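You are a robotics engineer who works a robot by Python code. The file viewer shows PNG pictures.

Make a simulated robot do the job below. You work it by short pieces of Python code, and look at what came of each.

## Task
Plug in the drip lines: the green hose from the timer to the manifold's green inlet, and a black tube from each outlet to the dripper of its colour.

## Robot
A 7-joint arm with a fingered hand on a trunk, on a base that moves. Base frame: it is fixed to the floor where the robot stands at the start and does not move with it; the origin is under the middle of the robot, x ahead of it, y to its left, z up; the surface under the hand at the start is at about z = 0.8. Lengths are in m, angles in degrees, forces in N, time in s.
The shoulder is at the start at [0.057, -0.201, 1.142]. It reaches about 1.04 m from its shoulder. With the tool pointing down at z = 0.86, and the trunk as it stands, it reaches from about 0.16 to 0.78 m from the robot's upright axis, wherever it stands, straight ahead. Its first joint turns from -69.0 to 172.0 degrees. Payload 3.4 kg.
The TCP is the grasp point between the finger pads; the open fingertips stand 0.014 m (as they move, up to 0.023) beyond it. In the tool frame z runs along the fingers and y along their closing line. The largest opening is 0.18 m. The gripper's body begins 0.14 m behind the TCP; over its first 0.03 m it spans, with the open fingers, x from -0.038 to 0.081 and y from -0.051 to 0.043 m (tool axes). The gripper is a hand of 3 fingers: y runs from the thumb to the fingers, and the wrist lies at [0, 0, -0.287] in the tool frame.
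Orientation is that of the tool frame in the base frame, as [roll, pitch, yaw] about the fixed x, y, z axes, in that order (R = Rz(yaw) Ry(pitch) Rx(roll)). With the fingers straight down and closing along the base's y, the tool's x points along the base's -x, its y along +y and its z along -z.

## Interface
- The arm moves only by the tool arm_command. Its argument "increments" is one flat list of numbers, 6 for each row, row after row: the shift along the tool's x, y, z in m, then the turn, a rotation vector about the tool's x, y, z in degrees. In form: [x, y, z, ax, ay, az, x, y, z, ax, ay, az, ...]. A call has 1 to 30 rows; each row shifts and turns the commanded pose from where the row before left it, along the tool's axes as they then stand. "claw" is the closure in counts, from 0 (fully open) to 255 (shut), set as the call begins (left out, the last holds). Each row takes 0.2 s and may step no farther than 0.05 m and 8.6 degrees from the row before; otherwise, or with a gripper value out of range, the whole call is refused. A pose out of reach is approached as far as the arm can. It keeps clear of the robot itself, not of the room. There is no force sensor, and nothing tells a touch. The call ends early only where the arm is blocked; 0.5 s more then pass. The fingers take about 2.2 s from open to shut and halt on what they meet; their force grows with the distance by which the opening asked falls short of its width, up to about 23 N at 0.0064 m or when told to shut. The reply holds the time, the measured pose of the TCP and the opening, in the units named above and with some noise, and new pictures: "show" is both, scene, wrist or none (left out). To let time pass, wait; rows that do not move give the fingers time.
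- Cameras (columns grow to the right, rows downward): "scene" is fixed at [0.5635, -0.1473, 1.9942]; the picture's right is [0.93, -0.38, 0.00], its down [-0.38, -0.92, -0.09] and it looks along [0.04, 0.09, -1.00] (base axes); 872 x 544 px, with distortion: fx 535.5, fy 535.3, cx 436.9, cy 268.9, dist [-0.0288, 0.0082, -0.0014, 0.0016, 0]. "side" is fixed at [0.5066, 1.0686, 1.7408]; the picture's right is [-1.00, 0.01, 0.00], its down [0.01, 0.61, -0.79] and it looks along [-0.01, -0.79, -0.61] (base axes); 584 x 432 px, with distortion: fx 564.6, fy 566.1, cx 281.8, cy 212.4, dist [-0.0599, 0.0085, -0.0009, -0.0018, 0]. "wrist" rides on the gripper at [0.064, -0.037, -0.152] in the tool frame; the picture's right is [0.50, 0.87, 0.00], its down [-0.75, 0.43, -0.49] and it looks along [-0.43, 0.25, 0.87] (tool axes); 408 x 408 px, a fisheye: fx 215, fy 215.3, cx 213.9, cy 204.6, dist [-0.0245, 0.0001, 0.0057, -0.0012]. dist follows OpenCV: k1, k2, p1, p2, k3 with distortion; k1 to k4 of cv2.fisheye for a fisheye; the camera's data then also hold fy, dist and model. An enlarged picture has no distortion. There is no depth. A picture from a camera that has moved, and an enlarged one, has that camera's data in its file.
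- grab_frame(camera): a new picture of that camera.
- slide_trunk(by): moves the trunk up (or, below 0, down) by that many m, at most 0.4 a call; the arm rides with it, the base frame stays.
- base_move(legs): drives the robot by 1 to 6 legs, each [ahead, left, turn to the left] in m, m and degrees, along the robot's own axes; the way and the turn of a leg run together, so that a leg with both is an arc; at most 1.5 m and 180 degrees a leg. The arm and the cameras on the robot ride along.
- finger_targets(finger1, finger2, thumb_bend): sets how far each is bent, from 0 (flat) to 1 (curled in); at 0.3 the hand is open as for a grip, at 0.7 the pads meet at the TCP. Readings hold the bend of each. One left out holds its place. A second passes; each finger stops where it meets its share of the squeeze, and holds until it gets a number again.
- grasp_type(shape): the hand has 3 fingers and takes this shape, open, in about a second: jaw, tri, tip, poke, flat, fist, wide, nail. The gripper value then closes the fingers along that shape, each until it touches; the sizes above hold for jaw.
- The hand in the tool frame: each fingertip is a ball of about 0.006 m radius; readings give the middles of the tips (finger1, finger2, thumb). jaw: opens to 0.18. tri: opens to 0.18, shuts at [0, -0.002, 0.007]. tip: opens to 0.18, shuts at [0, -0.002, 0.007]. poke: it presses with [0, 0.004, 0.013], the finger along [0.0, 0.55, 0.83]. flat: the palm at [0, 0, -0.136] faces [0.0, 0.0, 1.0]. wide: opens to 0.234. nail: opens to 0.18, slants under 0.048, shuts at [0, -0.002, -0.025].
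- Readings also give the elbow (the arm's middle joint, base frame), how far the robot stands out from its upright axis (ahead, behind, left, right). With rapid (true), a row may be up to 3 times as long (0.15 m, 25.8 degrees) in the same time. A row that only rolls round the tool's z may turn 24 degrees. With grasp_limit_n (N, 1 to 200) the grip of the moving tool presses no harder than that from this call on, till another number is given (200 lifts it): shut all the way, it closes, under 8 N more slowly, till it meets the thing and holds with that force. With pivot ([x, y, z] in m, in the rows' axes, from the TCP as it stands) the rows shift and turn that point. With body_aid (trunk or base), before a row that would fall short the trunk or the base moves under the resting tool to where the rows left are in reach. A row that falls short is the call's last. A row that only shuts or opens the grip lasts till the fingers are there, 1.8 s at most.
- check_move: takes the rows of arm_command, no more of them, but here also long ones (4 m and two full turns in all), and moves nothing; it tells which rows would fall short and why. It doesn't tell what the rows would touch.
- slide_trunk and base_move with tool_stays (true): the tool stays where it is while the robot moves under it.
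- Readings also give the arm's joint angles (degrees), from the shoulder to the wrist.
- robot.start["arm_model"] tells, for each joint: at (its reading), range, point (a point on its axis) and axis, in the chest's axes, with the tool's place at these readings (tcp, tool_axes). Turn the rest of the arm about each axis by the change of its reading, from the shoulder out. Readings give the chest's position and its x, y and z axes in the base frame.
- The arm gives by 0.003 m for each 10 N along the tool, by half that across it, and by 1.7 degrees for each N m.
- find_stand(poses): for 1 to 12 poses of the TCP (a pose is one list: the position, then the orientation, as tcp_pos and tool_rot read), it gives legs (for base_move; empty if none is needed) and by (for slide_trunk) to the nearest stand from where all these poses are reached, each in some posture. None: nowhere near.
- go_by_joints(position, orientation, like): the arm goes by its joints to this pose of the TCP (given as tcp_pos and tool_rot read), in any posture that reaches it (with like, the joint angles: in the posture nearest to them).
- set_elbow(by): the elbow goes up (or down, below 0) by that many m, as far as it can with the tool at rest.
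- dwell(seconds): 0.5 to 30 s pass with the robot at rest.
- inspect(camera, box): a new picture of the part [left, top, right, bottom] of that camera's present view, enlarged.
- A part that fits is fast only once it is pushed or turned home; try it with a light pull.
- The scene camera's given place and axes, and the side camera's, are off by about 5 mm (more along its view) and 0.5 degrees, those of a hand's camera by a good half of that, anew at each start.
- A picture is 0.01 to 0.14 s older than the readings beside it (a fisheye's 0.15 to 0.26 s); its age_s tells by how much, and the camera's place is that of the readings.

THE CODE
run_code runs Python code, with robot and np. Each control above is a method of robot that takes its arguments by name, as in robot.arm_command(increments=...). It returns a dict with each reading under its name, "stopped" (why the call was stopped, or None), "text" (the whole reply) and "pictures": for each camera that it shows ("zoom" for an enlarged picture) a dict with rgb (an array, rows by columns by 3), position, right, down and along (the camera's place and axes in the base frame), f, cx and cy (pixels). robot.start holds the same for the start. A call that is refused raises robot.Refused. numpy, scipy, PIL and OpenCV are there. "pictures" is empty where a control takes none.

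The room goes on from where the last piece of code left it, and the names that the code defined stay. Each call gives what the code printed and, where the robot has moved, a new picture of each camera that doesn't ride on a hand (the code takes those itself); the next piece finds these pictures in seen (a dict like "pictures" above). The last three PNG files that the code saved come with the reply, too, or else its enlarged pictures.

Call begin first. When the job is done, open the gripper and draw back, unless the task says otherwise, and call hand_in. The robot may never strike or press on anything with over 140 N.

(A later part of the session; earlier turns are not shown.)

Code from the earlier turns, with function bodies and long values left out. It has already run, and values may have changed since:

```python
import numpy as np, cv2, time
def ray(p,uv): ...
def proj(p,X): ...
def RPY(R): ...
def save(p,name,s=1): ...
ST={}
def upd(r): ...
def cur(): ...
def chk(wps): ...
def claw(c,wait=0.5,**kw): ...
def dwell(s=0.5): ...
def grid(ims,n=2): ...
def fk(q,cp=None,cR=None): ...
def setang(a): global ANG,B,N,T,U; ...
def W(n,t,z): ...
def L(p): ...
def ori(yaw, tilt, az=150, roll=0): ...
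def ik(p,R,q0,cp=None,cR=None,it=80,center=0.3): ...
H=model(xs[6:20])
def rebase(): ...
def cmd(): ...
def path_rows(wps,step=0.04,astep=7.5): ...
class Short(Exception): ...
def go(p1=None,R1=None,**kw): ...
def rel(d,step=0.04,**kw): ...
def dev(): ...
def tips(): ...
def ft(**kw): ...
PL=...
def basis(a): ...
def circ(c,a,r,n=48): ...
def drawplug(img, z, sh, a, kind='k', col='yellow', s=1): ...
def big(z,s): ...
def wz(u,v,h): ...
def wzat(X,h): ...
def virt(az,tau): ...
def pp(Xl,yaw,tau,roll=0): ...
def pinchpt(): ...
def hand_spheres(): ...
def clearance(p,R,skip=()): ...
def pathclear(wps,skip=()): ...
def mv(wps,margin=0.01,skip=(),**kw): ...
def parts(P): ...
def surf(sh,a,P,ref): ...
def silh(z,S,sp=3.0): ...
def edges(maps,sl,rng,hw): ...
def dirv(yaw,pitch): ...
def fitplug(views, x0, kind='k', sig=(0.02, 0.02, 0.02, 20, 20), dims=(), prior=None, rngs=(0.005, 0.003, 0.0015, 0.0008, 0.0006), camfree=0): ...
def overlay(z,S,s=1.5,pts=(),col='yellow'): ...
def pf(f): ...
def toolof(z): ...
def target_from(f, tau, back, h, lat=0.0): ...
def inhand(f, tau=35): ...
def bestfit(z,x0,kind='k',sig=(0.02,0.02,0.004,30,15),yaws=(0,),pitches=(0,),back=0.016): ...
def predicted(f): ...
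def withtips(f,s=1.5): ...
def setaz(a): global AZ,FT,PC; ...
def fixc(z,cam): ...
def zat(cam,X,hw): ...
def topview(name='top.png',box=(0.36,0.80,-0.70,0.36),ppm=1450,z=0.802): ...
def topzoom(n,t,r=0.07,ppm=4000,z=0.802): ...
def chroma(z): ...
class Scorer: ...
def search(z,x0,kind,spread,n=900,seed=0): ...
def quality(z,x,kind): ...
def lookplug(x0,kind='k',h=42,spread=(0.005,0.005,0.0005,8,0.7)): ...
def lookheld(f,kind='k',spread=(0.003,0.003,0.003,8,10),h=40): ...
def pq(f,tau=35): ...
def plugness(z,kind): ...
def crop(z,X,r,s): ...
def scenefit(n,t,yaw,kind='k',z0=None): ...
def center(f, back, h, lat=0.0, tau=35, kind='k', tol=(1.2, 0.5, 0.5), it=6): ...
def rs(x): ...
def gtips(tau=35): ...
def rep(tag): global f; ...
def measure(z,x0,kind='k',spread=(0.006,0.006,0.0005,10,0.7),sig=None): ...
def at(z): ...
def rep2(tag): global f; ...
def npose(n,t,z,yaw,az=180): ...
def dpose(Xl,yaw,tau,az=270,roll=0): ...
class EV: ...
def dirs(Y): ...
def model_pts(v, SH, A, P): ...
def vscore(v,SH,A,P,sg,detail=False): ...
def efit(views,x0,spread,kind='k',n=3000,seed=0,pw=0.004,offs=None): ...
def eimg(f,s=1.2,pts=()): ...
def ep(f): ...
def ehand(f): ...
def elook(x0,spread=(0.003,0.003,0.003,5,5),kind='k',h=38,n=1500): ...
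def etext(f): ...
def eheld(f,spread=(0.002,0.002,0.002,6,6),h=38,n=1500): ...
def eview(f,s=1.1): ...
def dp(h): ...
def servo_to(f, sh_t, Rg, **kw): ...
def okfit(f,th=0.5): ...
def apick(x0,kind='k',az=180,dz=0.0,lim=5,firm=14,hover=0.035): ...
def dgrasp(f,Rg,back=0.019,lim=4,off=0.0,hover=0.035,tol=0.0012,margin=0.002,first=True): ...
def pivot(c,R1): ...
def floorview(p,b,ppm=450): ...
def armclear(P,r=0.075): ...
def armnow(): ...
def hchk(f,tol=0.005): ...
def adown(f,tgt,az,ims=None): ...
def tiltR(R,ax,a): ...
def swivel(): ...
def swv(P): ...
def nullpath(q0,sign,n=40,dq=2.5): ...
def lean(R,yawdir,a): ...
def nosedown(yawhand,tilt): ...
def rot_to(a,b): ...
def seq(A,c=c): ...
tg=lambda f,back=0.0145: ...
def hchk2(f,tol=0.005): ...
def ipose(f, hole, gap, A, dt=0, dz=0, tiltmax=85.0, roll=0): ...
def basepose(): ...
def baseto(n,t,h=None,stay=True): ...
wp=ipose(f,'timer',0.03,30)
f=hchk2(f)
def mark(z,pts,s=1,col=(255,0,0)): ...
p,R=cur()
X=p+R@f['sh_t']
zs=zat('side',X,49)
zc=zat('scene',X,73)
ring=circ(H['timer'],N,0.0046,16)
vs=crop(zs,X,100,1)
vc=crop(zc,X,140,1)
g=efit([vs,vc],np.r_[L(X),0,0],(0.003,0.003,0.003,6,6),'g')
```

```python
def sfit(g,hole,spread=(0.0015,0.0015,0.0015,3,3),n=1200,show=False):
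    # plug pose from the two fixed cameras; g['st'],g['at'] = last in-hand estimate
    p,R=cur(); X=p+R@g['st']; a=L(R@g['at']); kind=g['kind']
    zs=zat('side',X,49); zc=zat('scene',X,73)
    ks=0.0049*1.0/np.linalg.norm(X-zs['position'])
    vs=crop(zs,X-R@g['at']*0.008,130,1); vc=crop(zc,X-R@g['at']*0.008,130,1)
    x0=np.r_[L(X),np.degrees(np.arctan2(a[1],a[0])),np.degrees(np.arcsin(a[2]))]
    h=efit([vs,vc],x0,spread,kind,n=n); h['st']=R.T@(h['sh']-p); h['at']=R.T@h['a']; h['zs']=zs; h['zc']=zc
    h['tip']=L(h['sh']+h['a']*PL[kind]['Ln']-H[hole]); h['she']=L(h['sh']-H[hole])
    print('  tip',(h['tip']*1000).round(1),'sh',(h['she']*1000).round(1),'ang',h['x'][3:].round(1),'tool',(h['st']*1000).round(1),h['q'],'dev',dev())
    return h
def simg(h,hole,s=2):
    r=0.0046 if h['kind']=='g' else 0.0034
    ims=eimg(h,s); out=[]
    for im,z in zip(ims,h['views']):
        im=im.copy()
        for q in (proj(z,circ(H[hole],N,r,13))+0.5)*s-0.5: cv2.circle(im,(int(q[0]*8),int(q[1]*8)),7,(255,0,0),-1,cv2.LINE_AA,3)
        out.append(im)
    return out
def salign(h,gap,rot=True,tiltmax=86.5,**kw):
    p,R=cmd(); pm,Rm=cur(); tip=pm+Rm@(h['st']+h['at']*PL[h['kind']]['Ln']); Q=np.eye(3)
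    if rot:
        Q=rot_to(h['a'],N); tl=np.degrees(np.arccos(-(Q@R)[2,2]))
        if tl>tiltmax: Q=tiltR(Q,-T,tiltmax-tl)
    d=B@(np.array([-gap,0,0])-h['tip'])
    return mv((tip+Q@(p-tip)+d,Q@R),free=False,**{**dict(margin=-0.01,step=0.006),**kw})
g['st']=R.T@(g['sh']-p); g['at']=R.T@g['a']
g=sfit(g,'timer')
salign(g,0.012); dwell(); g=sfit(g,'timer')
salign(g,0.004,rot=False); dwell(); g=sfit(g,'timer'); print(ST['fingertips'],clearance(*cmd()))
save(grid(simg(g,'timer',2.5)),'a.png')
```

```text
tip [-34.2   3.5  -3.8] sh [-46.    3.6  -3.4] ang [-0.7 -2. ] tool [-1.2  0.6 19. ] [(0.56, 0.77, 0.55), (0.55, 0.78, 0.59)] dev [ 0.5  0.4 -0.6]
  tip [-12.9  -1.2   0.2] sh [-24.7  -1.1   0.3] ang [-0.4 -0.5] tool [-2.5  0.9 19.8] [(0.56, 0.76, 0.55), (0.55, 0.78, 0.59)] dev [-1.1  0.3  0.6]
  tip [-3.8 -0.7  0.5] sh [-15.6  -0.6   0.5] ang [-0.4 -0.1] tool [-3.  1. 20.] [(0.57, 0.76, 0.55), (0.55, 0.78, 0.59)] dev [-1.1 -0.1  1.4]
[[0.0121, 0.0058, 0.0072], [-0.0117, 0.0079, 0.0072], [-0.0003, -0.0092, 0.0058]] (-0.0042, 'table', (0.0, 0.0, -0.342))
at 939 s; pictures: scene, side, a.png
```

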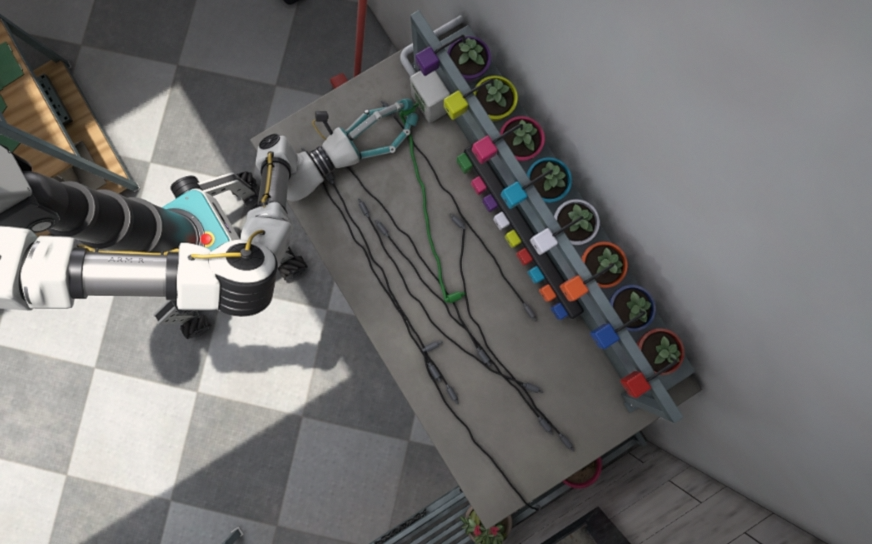

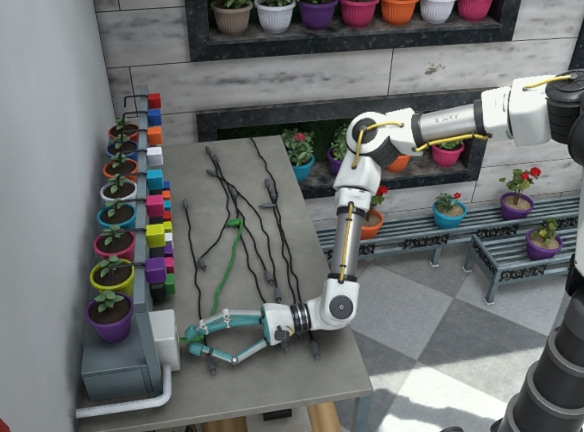

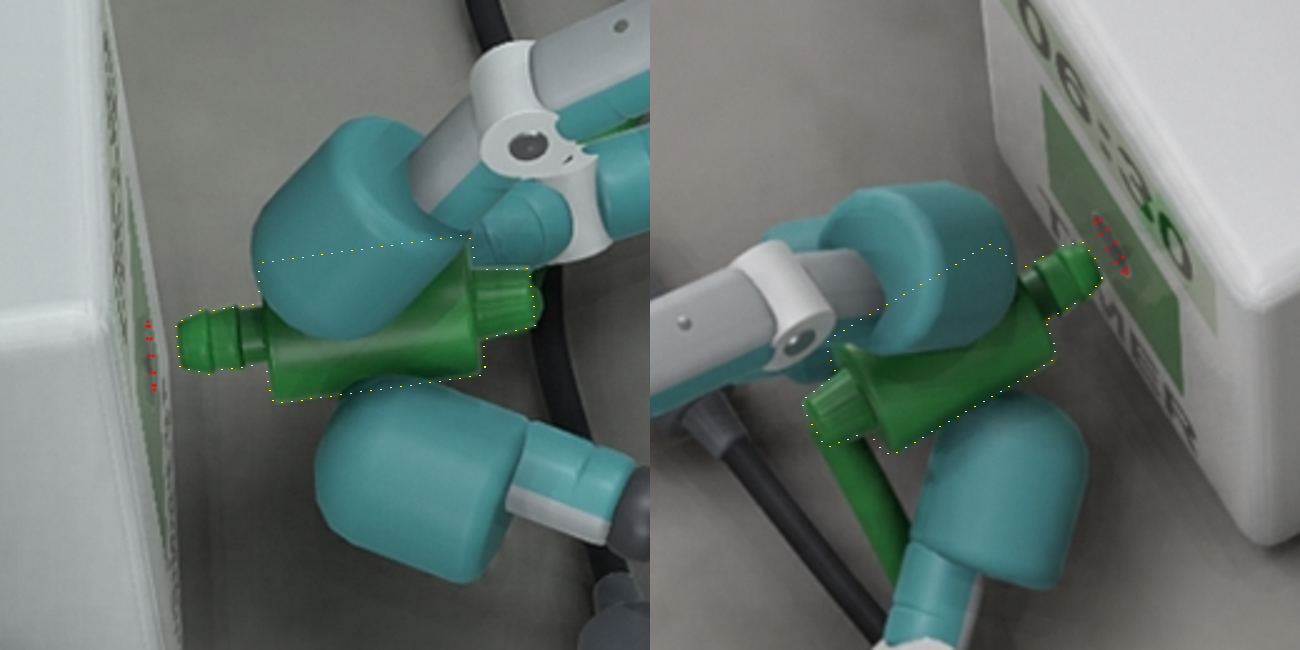

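```python
ims=[]
salign(g,-0.003,rot=False,step=0.003); dwell(); g=sfit(g,'timer'); print(ST['fingertips']); ims+=simg(g,'timer',2)
if g['tip'][0]>0.0012:
    rel([0.005,0,0],step=0.0025,free=False); dwell(); g=sfit(g,'timer'); print(ST['fingertips']); ims+=simg(g,'timer',2)
save(grid(ims),'a.png')
```

```text
tip [ 3.   1.5 -1.9] sh [-8.8  1.2 -1.2] ang [ 1.6 -3.5] tool [-3.9  0.7 19.3] [(0.52, 0.76, 0.55), (0.53, 0.78, 0.6)] dev [-0.3  1.3  1.2]
[[0.0121, 0.0058, 0.0072], [-0.0117, 0.0079, 0.0072], [-0.0003, -0.0092, 0.0058]]
  tip [ 5.7  1.1 -1.7] sh [-6.1  1.  -1. ] ang [ 0.8 -3. ] tool [-3.   0.3 18.8] [(0.49, 0.77, 0.55), (0.52, 0.78, 0.59)] dev [-2.1  0.3  0.7]
[[0.0121, 0.0058, 0.0072], [-0.0117, 0.0079, 0.0072], [-0.0003, -0.0092, 0.0058]]
at 943 s; pictures: scene, side, a.png
```

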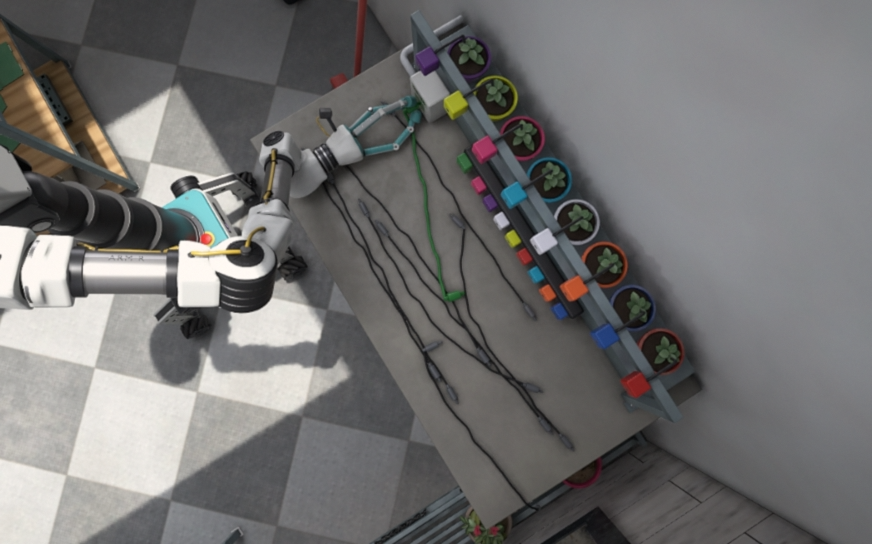

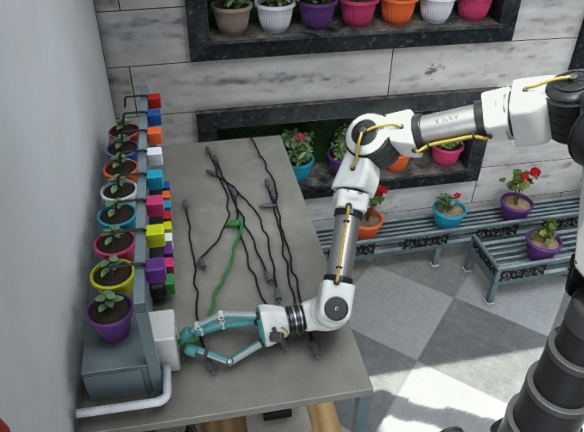

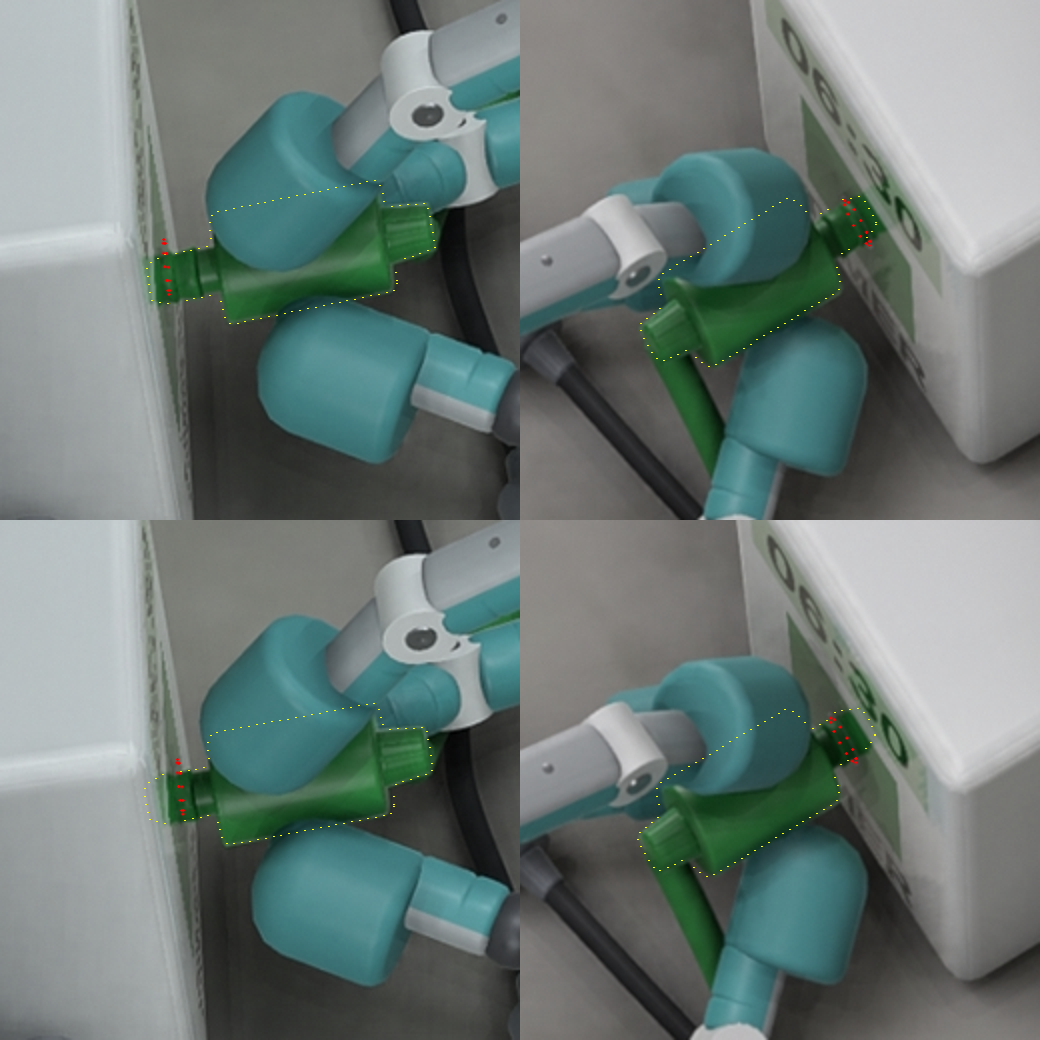

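```python
ims=[]
rel([0.002,-0.001,0.0013],step=0.002,free=False); dwell(); g=sfit(g,'timer'); print(ST['fingertips']); ims+=simg(g,'timer',2)
rel([0.004,0,0],step=0.002,free=False); dwell(); g=sfit(g,'timer'); print(ST['fingertips']); ims+=simg(g,'timer',2)
save(grid(ims),'a.png')
```

```text
tip [ 6.1  1.2 -1.8] sh [-5.7  0.9 -1.1] ang [ 1.6 -3.3] tool [-3.1  0.  18.7] [(0.47, 0.76, 0.54), (0.51, 0.78, 0.6)] dev [-3.6  1.  -0.4]
[[0.0121, 0.0058, 0.0072], [-0.0121, 0.0077, 0.0074], [0.0002, -0.01, 0.0051]]
  tip [ 7.6  1.  -2.3] sh [-4.2  1.  -1.5] ang [ 0.2 -3.8] tool [-2.9 -0.4 17.7] [(0.44, 0.76, 0.54), (0.48, 0.78, 0.59)] dev [-5.   0.7 -0.9]
[[0.0129, 0.005, 0.0054], [-0.0119, 0.0062, 0.0064], [0.0002, -0.01, 0.0051]]
at 945 s; pictures: scene, side, a.png
```

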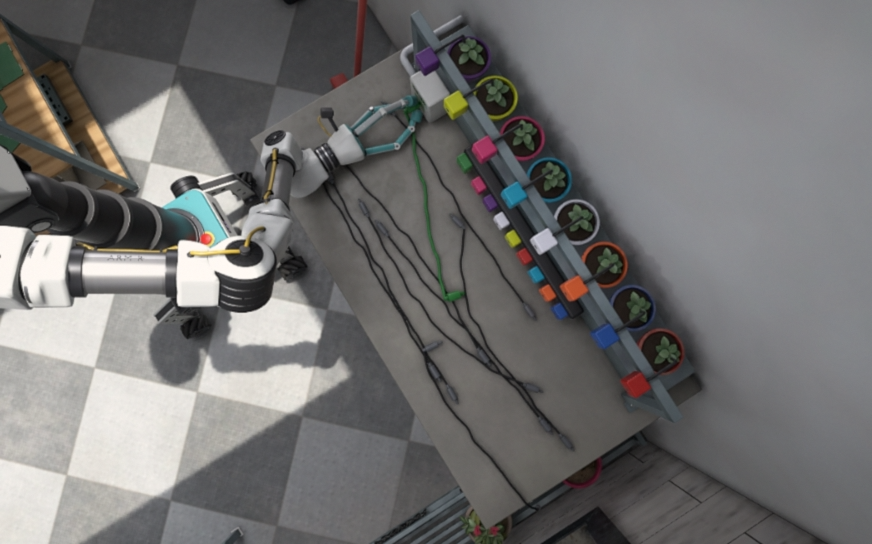

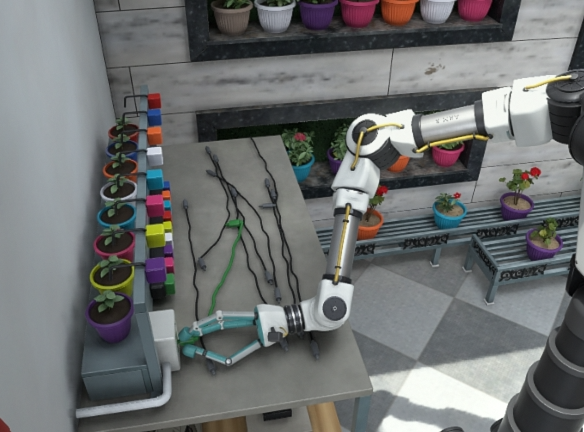

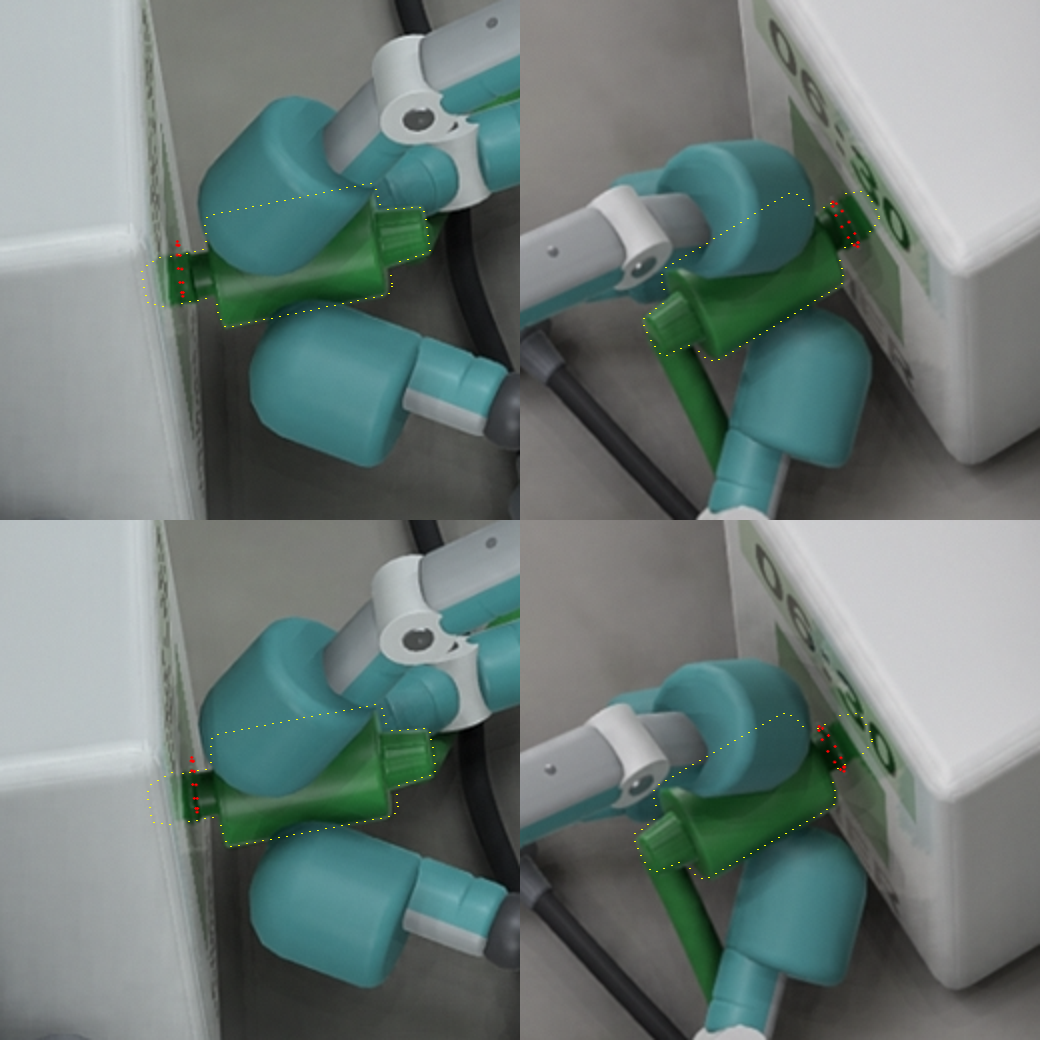

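```python
def rect(z,ref):
    # resample z into ref's pixels (same camera centre)
    h,w=ref['rgb'].shape[:2]; uu,vv=np.meshgrid(np.arange(w),np.arange(h)); d=ray(ref,np.c_[uu.ravel(),vv.ravel()])
    uv=proj(z,np.array(ref['position'])+d).reshape(h,w,2).astype(np.float32); return cv2.remap(z['rgb'],uv[...,0],uv[...,1],cv2.INTER_LINEAR)
zs0,zc0=zs,zc
out=[]
for a,b in ((zs0,g['zs']),(zc0,g['zc'])):
    A_=cv2.cvtColor(a['rgb'],cv2.COLOR_RGB2GRAY); B_=cv2.cvtColor(rect(b,a),cv2.COLOR_RGB2GRAY); out.append(np.dstack([A_,B_,B_]))
save(grid(out),'a.png',1.2)
```

```text
at 945 s; pictures: none, as the robot has not moved
```

View /workdir/runs/start0/a.png

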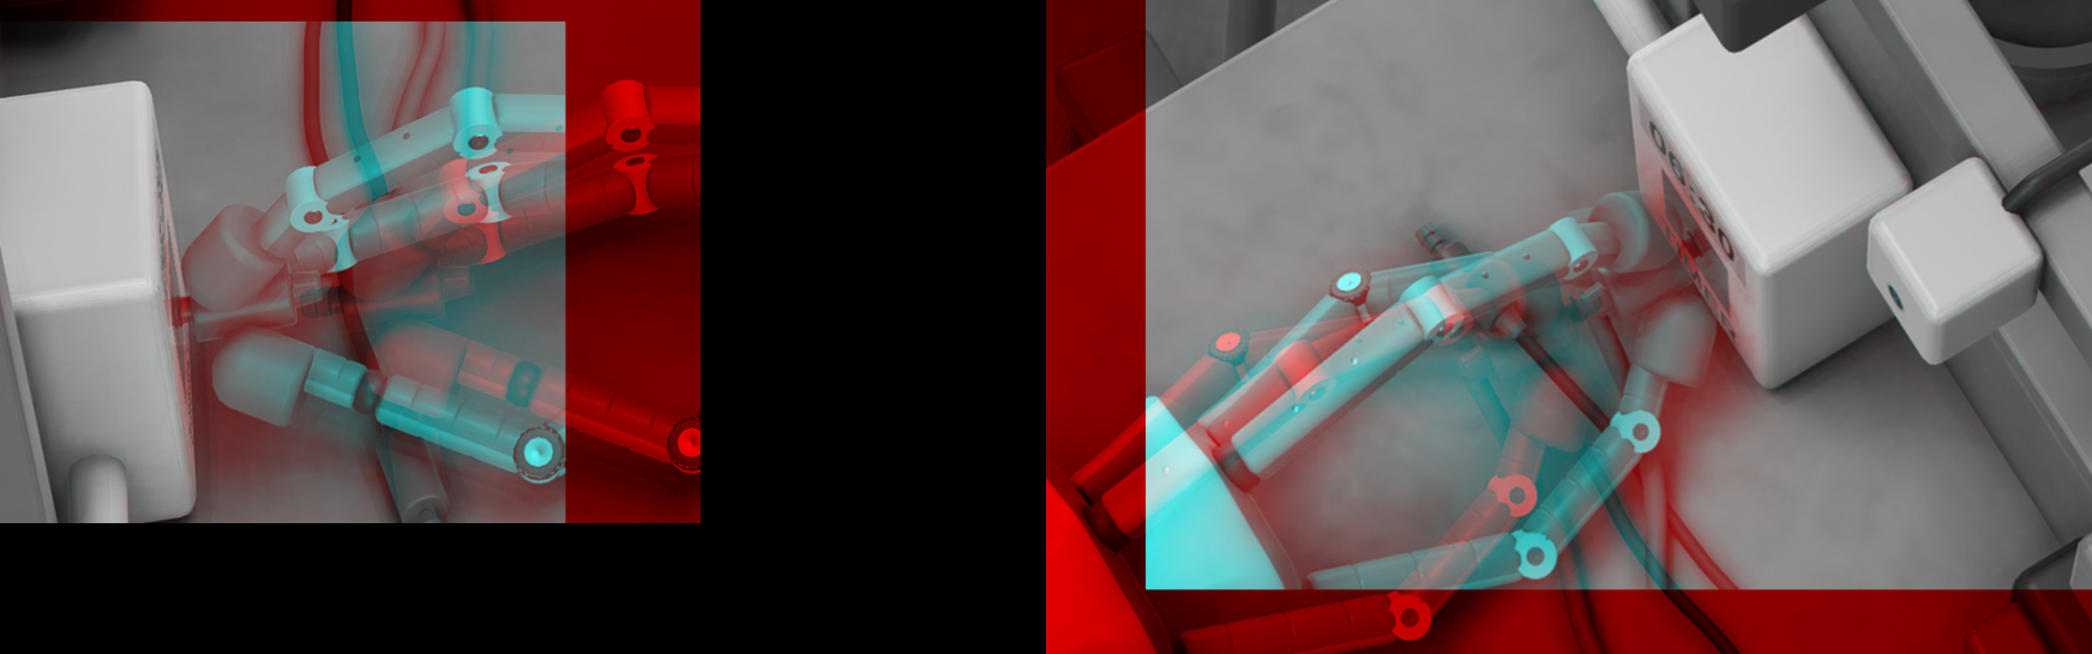

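```python
ims=[]
rel([0.003,0,0],step=0.0015,free=False); dwell(); g=sfit(g,'timer'); print(ST['fingertips']); ims+=simg(g,'timer',2)
save(grid(ims),'a.png',1.3)
```

```text
tip [11.1  1.6 -1.2] sh [-0.7  1.5 -0.8] ang [ 0.5 -1.9] tool [-1.6 -1.2 17.5] [(0.42, 0.73, 0.52), (0.43, 0.78, 0.59)] dev [-4.4 -0.2 -0.9]
[[0.0129, 0.005, 0.0054], [-0.0119, 0.0062, 0.0064], [0.0002, -0.01, 0.0051]]
at 946 s; pictures: scene, side, a.png
```

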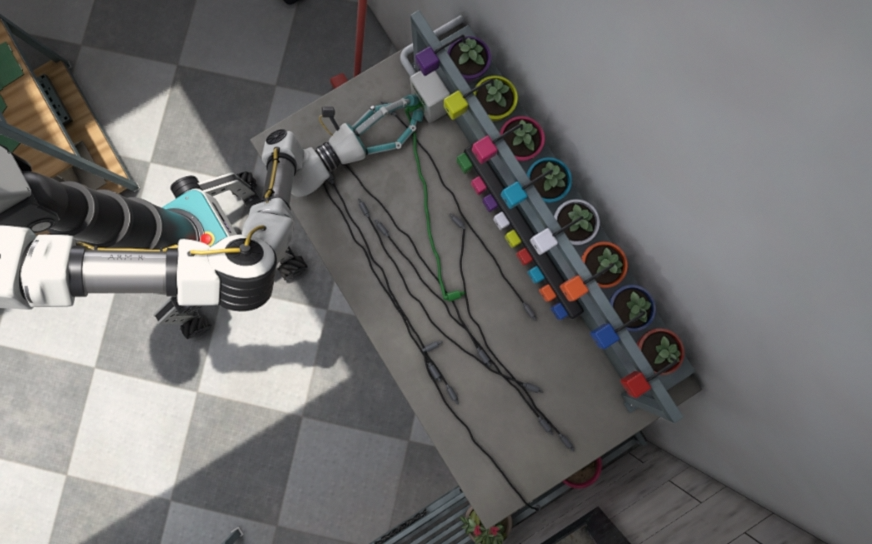

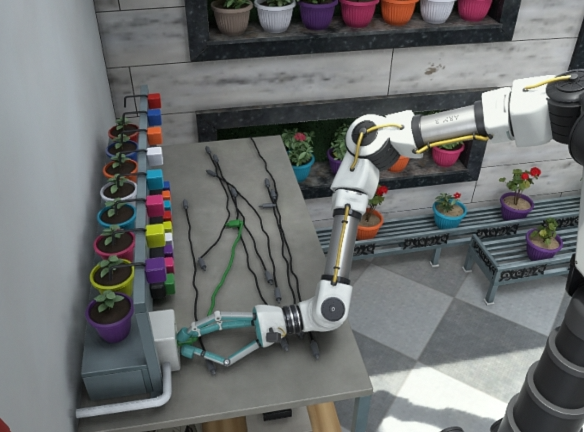

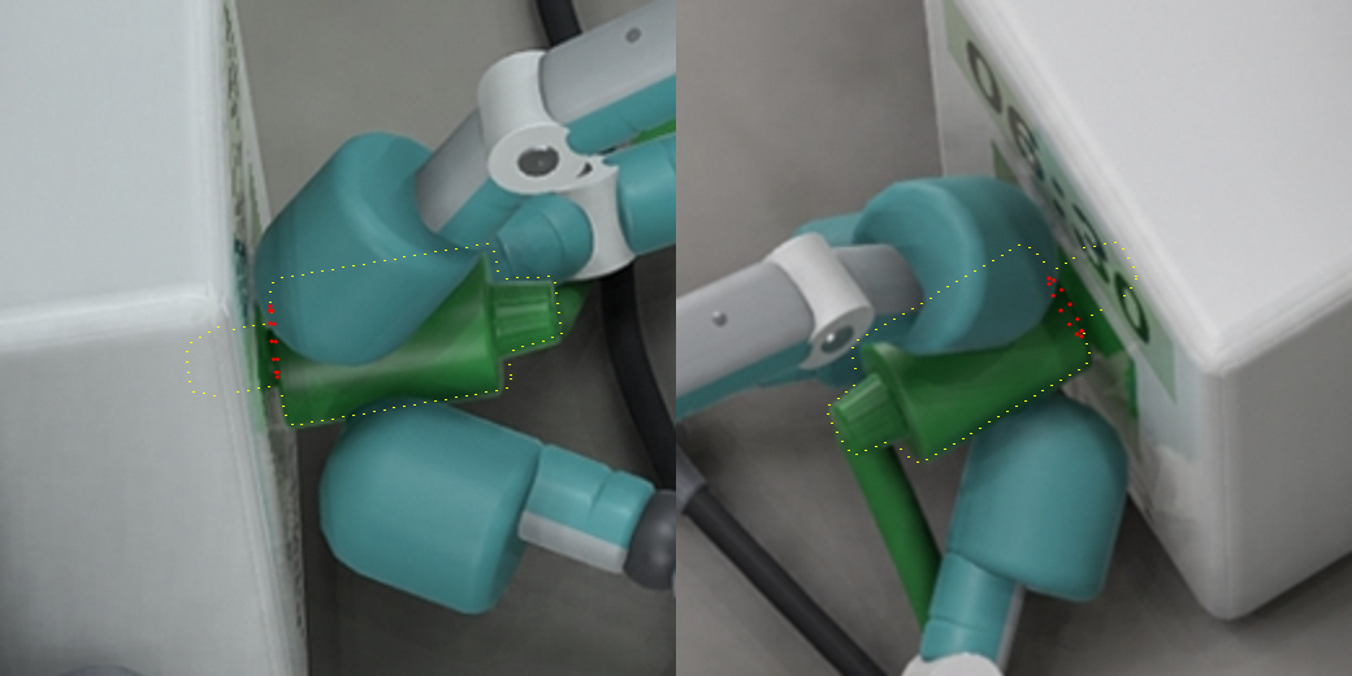

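```python
ims=[]
rel([0.002,0,0],step=0.001,free=False); dwell(); g=sfit(g,'timer'); print(ST['fingertips']); ims+=simg(g,'timer',2)
rel([-0.0062,0,0],step=0.002,free=False); dwell(); g=sfit(g,'timer'); print(ST['fingertips'])
rel([-0.0025,0,0],step=0.002,free=False); dwell(); g=sfit(g,'timer'); print(ST['fingertips']); ims+=simg(g,'timer',2)
save(grid(ims),'a.png',1.1)
```

```text
tip [13.2  2.  -1.7] sh [ 1.4  1.9 -1.3] ang [ 0.5 -2.1] tool [-1.6 -0.9 19. ] [(0.41, 0.76, 0.54), (0.41, 0.78, 0.65)] dev [-5.9  0.5 -1.4]
[[0.0129, 0.005, 0.0054], [-0.0119, 0.0062, 0.0064], [0.0002, -0.01, 0.0051]]
  tip [12.6  1.5 -1. ] sh [ 0.8  1.5 -0.7] ang [ 0.  -1.6] tool [-1.  -0.2 18.5] [(0.4, 0.75, 0.54), (0.41, 0.77, 0.64)] dev [ 0.1  0.3 -1.7]
[[0.0129, 0.005, 0.0054], [-0.0119, 0.0062, 0.0064], [0.0002, -0.01, 0.0051]]
  tip [13.4  1.4 -0.5] sh [ 1.6  1.4 -0.3] ang [ 0.1 -0.8] tool [-0.9 -0.3 19.8] [(0.43, 0.74, 0.58), (0.41, 0.75, 0.68)] dev [ 2.2  0.1 -1.4]
[[0.0129, 0.005, 0.0054], [-0.0119, 0.0062, 0.0064], [0.0002, -0.01, 0.0051]]
at 950 s; pictures: scene, side, a.png
```

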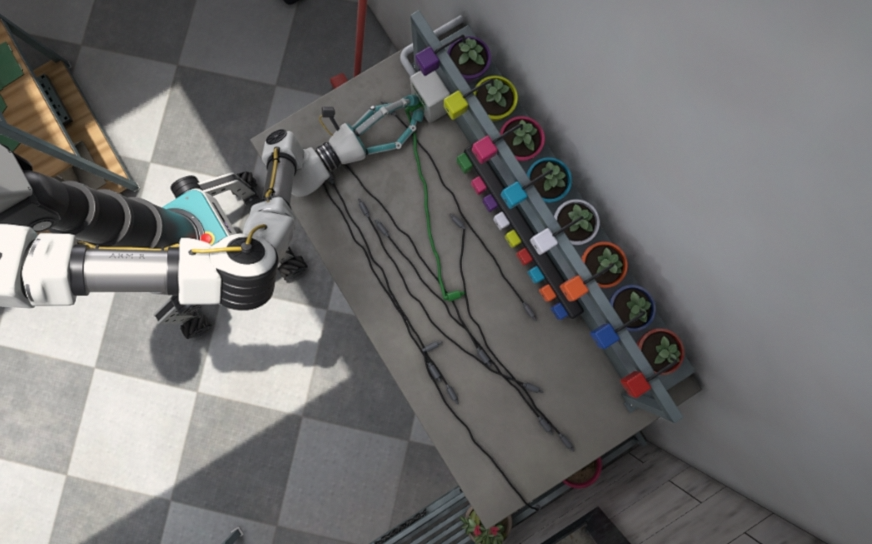

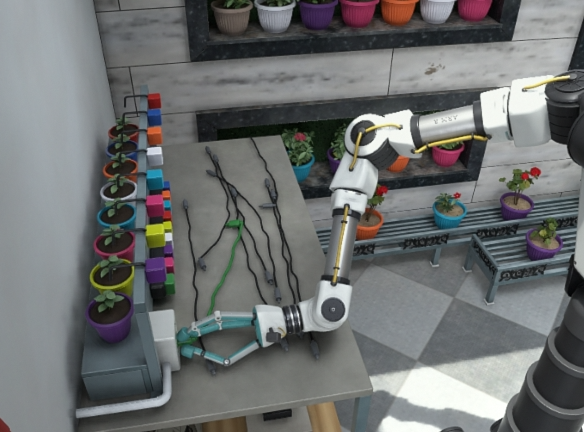

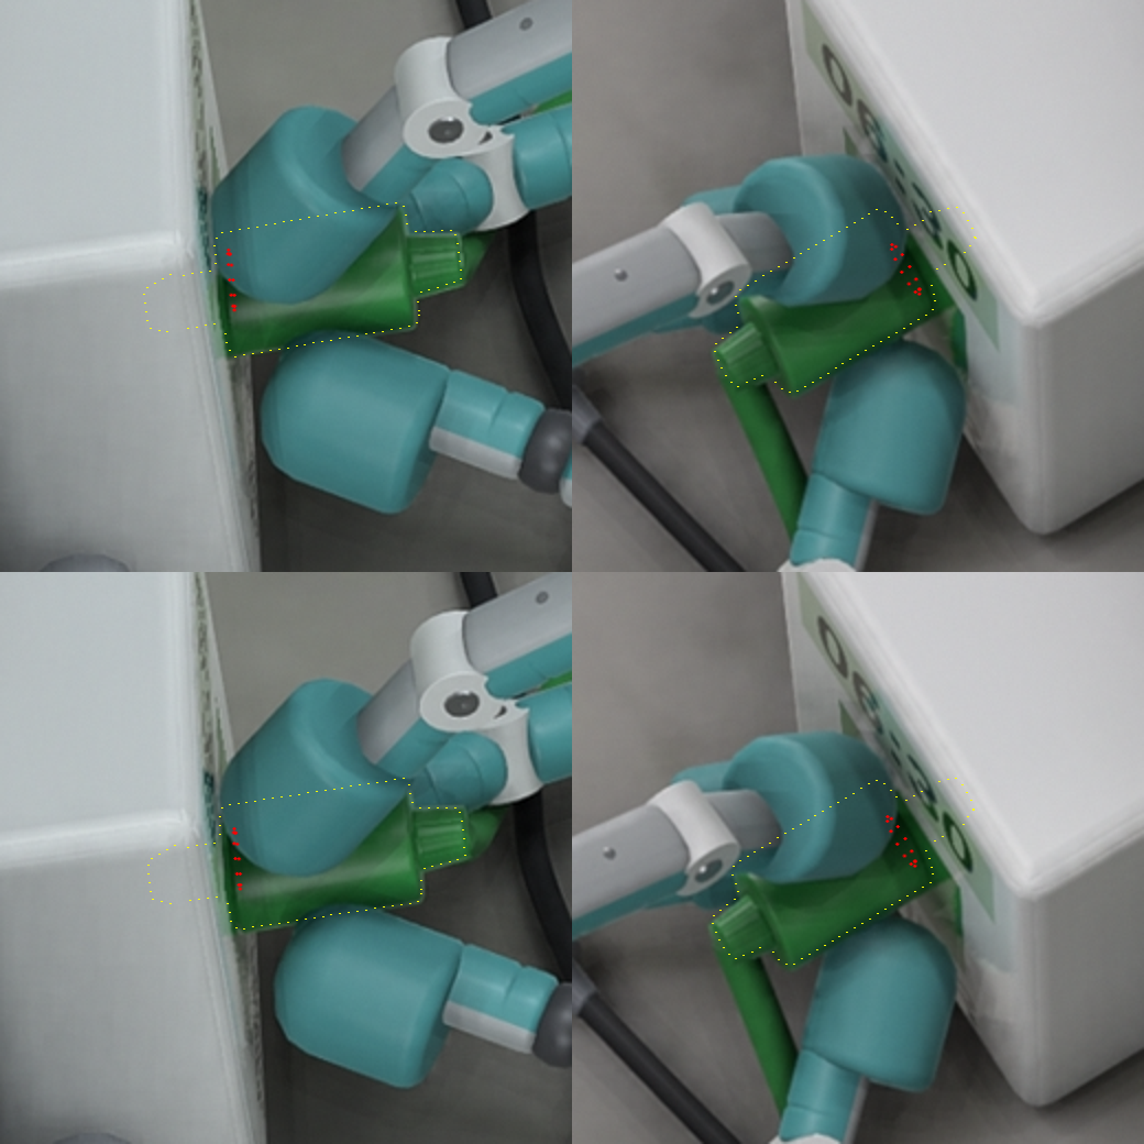

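```python
rel([0.002,0,0],free=False); claw(205)
p,R=cmd(); hole=H['timer']
mv([(p-N*0.008,R),(hole+tiltR(np.eye(3),N,-15)@(p-hole)-N*0.03+U*0.002,tiltR(R,N,-15))],margin=-0.01,step=0.008,free=False)
ims=[zat('side',hole-N*0.03,49),zat('scene',hole-N*0.03,73)]
rel([-0.03,0,0.008],step=0.01,free=False); rel([-0.02,0,0.06],step=0.015,free=False)
ims+=[zat('side',hole-N*0.03,49),zat('scene',hole-N*0.03,73)]
save(grid(ims),'a.png'); print(armnow())
```

```text
((0.067, 'table', 'fore'), array([-0.004,  0.173,  1.293]), array([ 0.276, -0.071,  1.186]), [73.1, 43.5, -117.6, 110.8, 147.2, 77.4, -14.6])
at 957 s; pictures: scene, side, a.png
```

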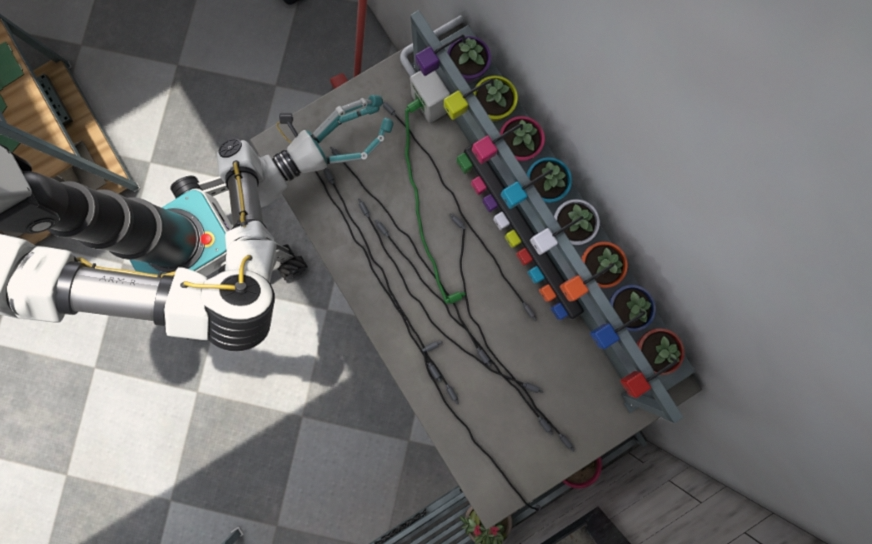

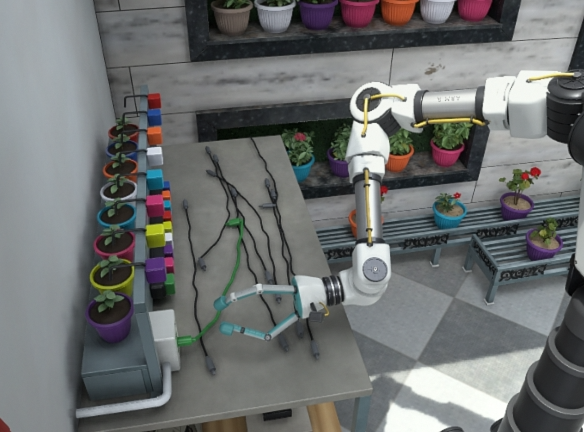

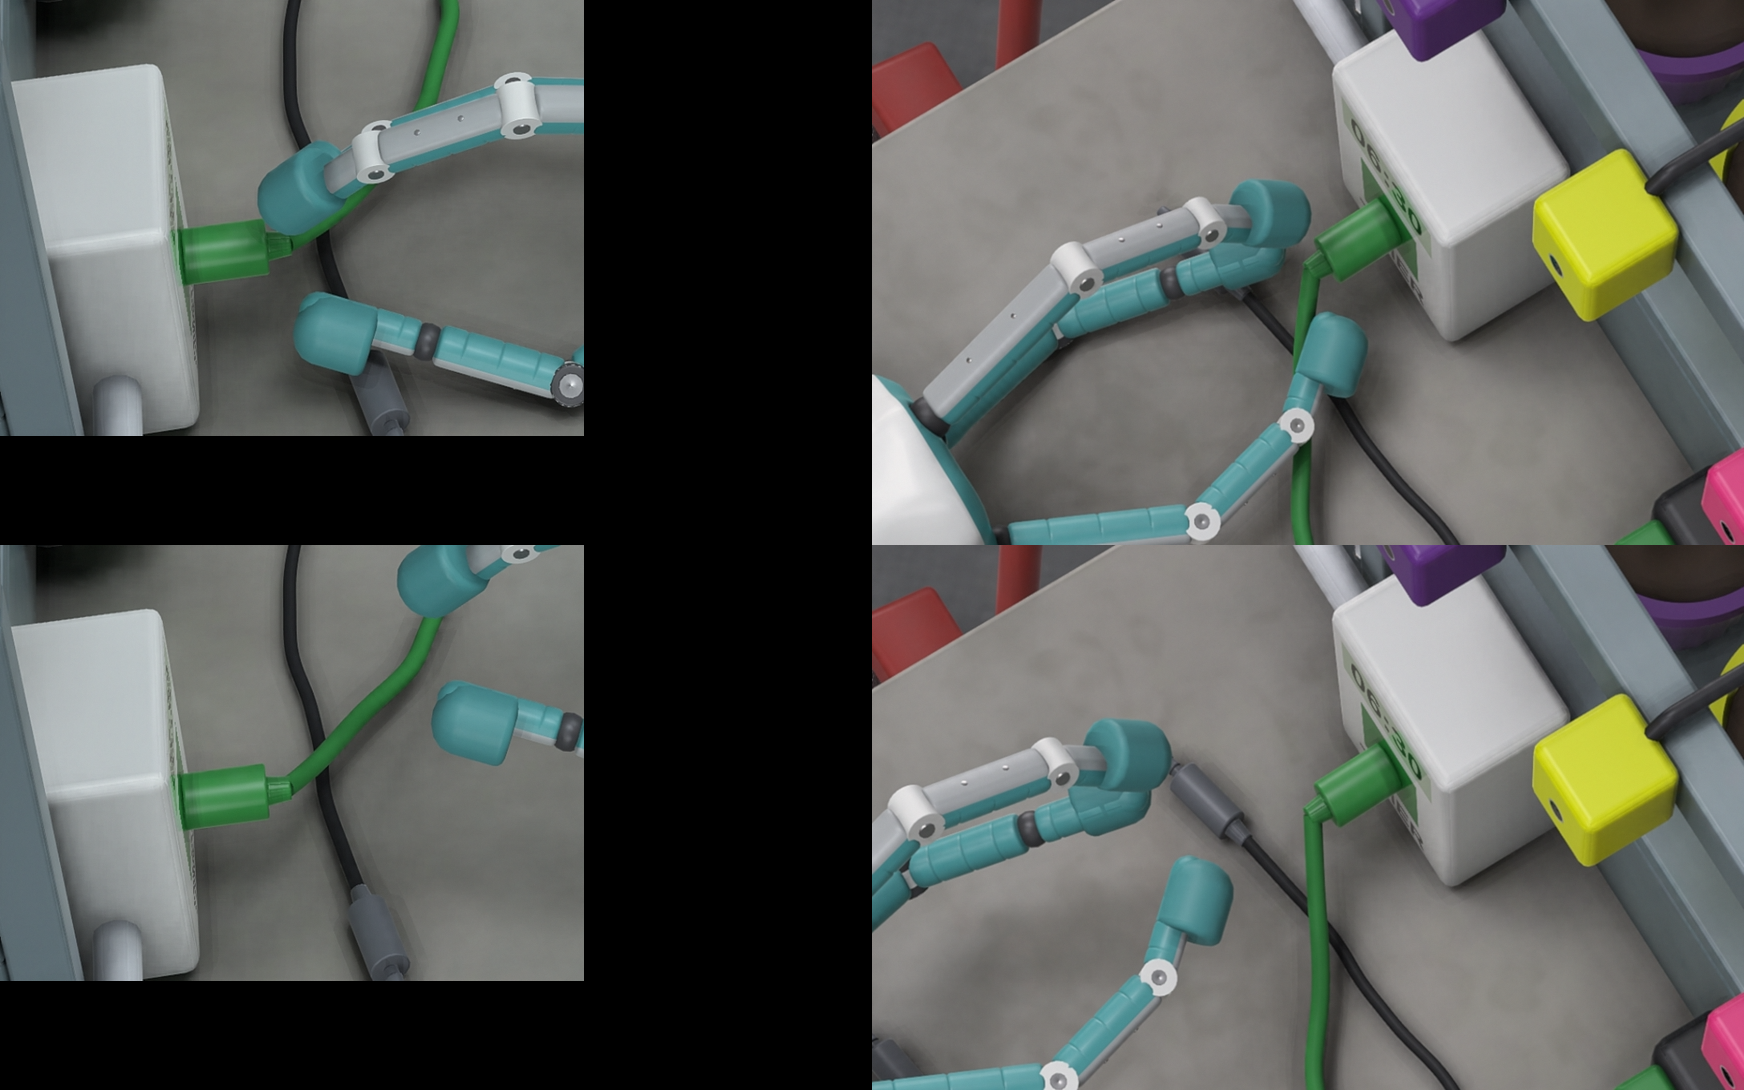

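```python
mv([(W(0.60,0.19,0.98),ori(10,55,30)),(W(0.50,0.17,1.0),ori(30,10,30))],step=0.035); print(armnow())
print(chk([(W(0.45,0.1,1.0),ori(0,0,180))]))
topview('top.png',box=(0.36,0.8,-0.7,0.1),ppm=1600)
save(topzoom(0.60,-0.26),'a.png')
```

```text
would fall short: row 1, 2 (row 1: joint 5 at its end (1 is at the shoulder); short by 0.051 m and 22.0 degrees; another posture of the arm reaches the last pose; with body_aid the robot looks for a place from which the rows are in reach)
fingertips at the last pose, as now bent (base frame): [[0.484, 0.27, 0.998], [0.469, 0.232, 0.992], [0.442, 0.263, 0.991]]
Traceback (most recent call last):
  File "code150", line 2, in <module>
    mv([(W(0.60,0.19,0.98),ori(10,55,30)),(W(0.50,0.17,1.0),ori(30,10,30))],step=0.035); print(armnow())
    ~~^^^^^^^^^^^^^^^^^^^^^^^^^^^^^^^^^^^^^^^^^^^^^^^^^^^^^^^^^^^^^^^^^^^^^^^^^^^^^^^^^
Short
at 957 s; pictures: scene, side
```

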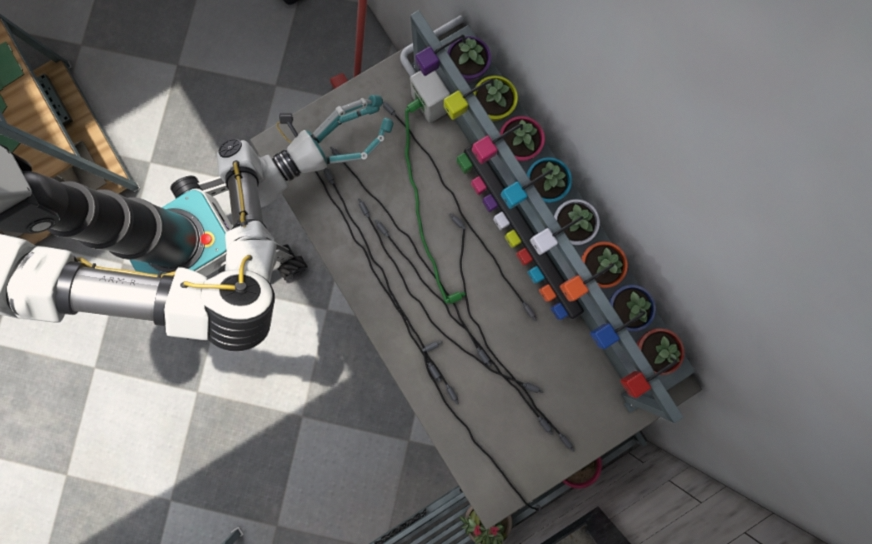

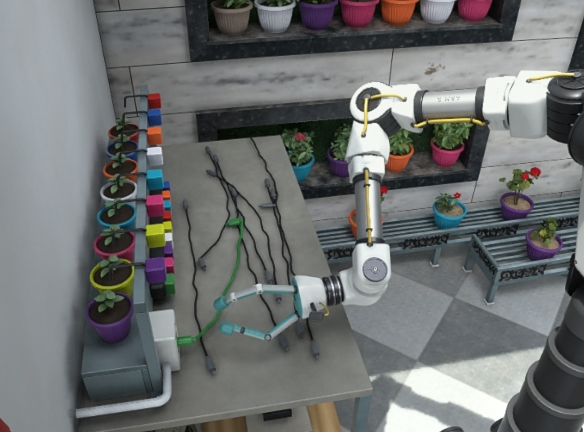

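```python
def jclear(q1,n=25):
    q0=np.array(ST['joint angles']); best=(9,); zmin=9; ab=(9,)
    for s in np.linspace(0,1,n):
        p,R,P=fk(q0+(q1-q0)*s); c=clearance(p,R); a=armclear(P); zmin=min(zmin,p[2])
        if c[0]<best[0]: best=c
        if a[0]<ab[0]: ab=a
    return best,ab,round(zmin,3)
def gj(p,R,like,margin=0.04,doit=True):
    q,e,P=ik(p,R,like,center=0.05); c=jclear(q); print(' gj',q.round(),round(e,4),c)
    if e>0.003 or c[0][0]<margin or c[1][0]<0.02: raise Short('gj')
    if doit:
        r=upd(robot.go_by_joints(position=[float(v) for v in p],orientation=[float(v) for v in RPY(R)],like=[float(v) for v in q])); rebase(); print('  ->',r['stopped'],ST['joint angles'])
rel([-0.03,0,0.13],step=0.03); print(armnow())
QV=np.array([60,60,-100,115,60,-75,10.])
gj(W(0.48,0.15,1.03),ori(0,0,150),QV)
topview('top.png',box=(0.36,0.8,-0.7,0.1),ppm=1600)
save(topzoom(0.60,-0.26),'a.png')
```

```text
((0.201, 'table', 'fore'), array([-0.004,  0.174,  1.294]), array([ 0.248, -0.116,  1.257]), [85.7, 53.0, -114.2, 129.2, 159.0, 78.6, -25.9])
 gj [ 94.  56. -90. 120.  93. -91.   4.] 0.0 ((0.0995, 'drip0', (-0.03, 0.018, 0.006)), (0.201, 'table', 'fore'), np.float64(1.01))
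  -> None [96.0, 56.1, -89.8, 121.0, 94.3, -92.5, 5.0]
Traceback (most recent call last):
  File "code151", line 18, in <module>
    save(topzoom(0.60,-0.26),'a.png')
    ~~~~^^^^^^^^^^^^^^^^^^^^^^^^^^^^^
AttributeError: 'tuple' object has no attribute '__array_interface__'
at 963 s; pictures: scene, side, top.png
```

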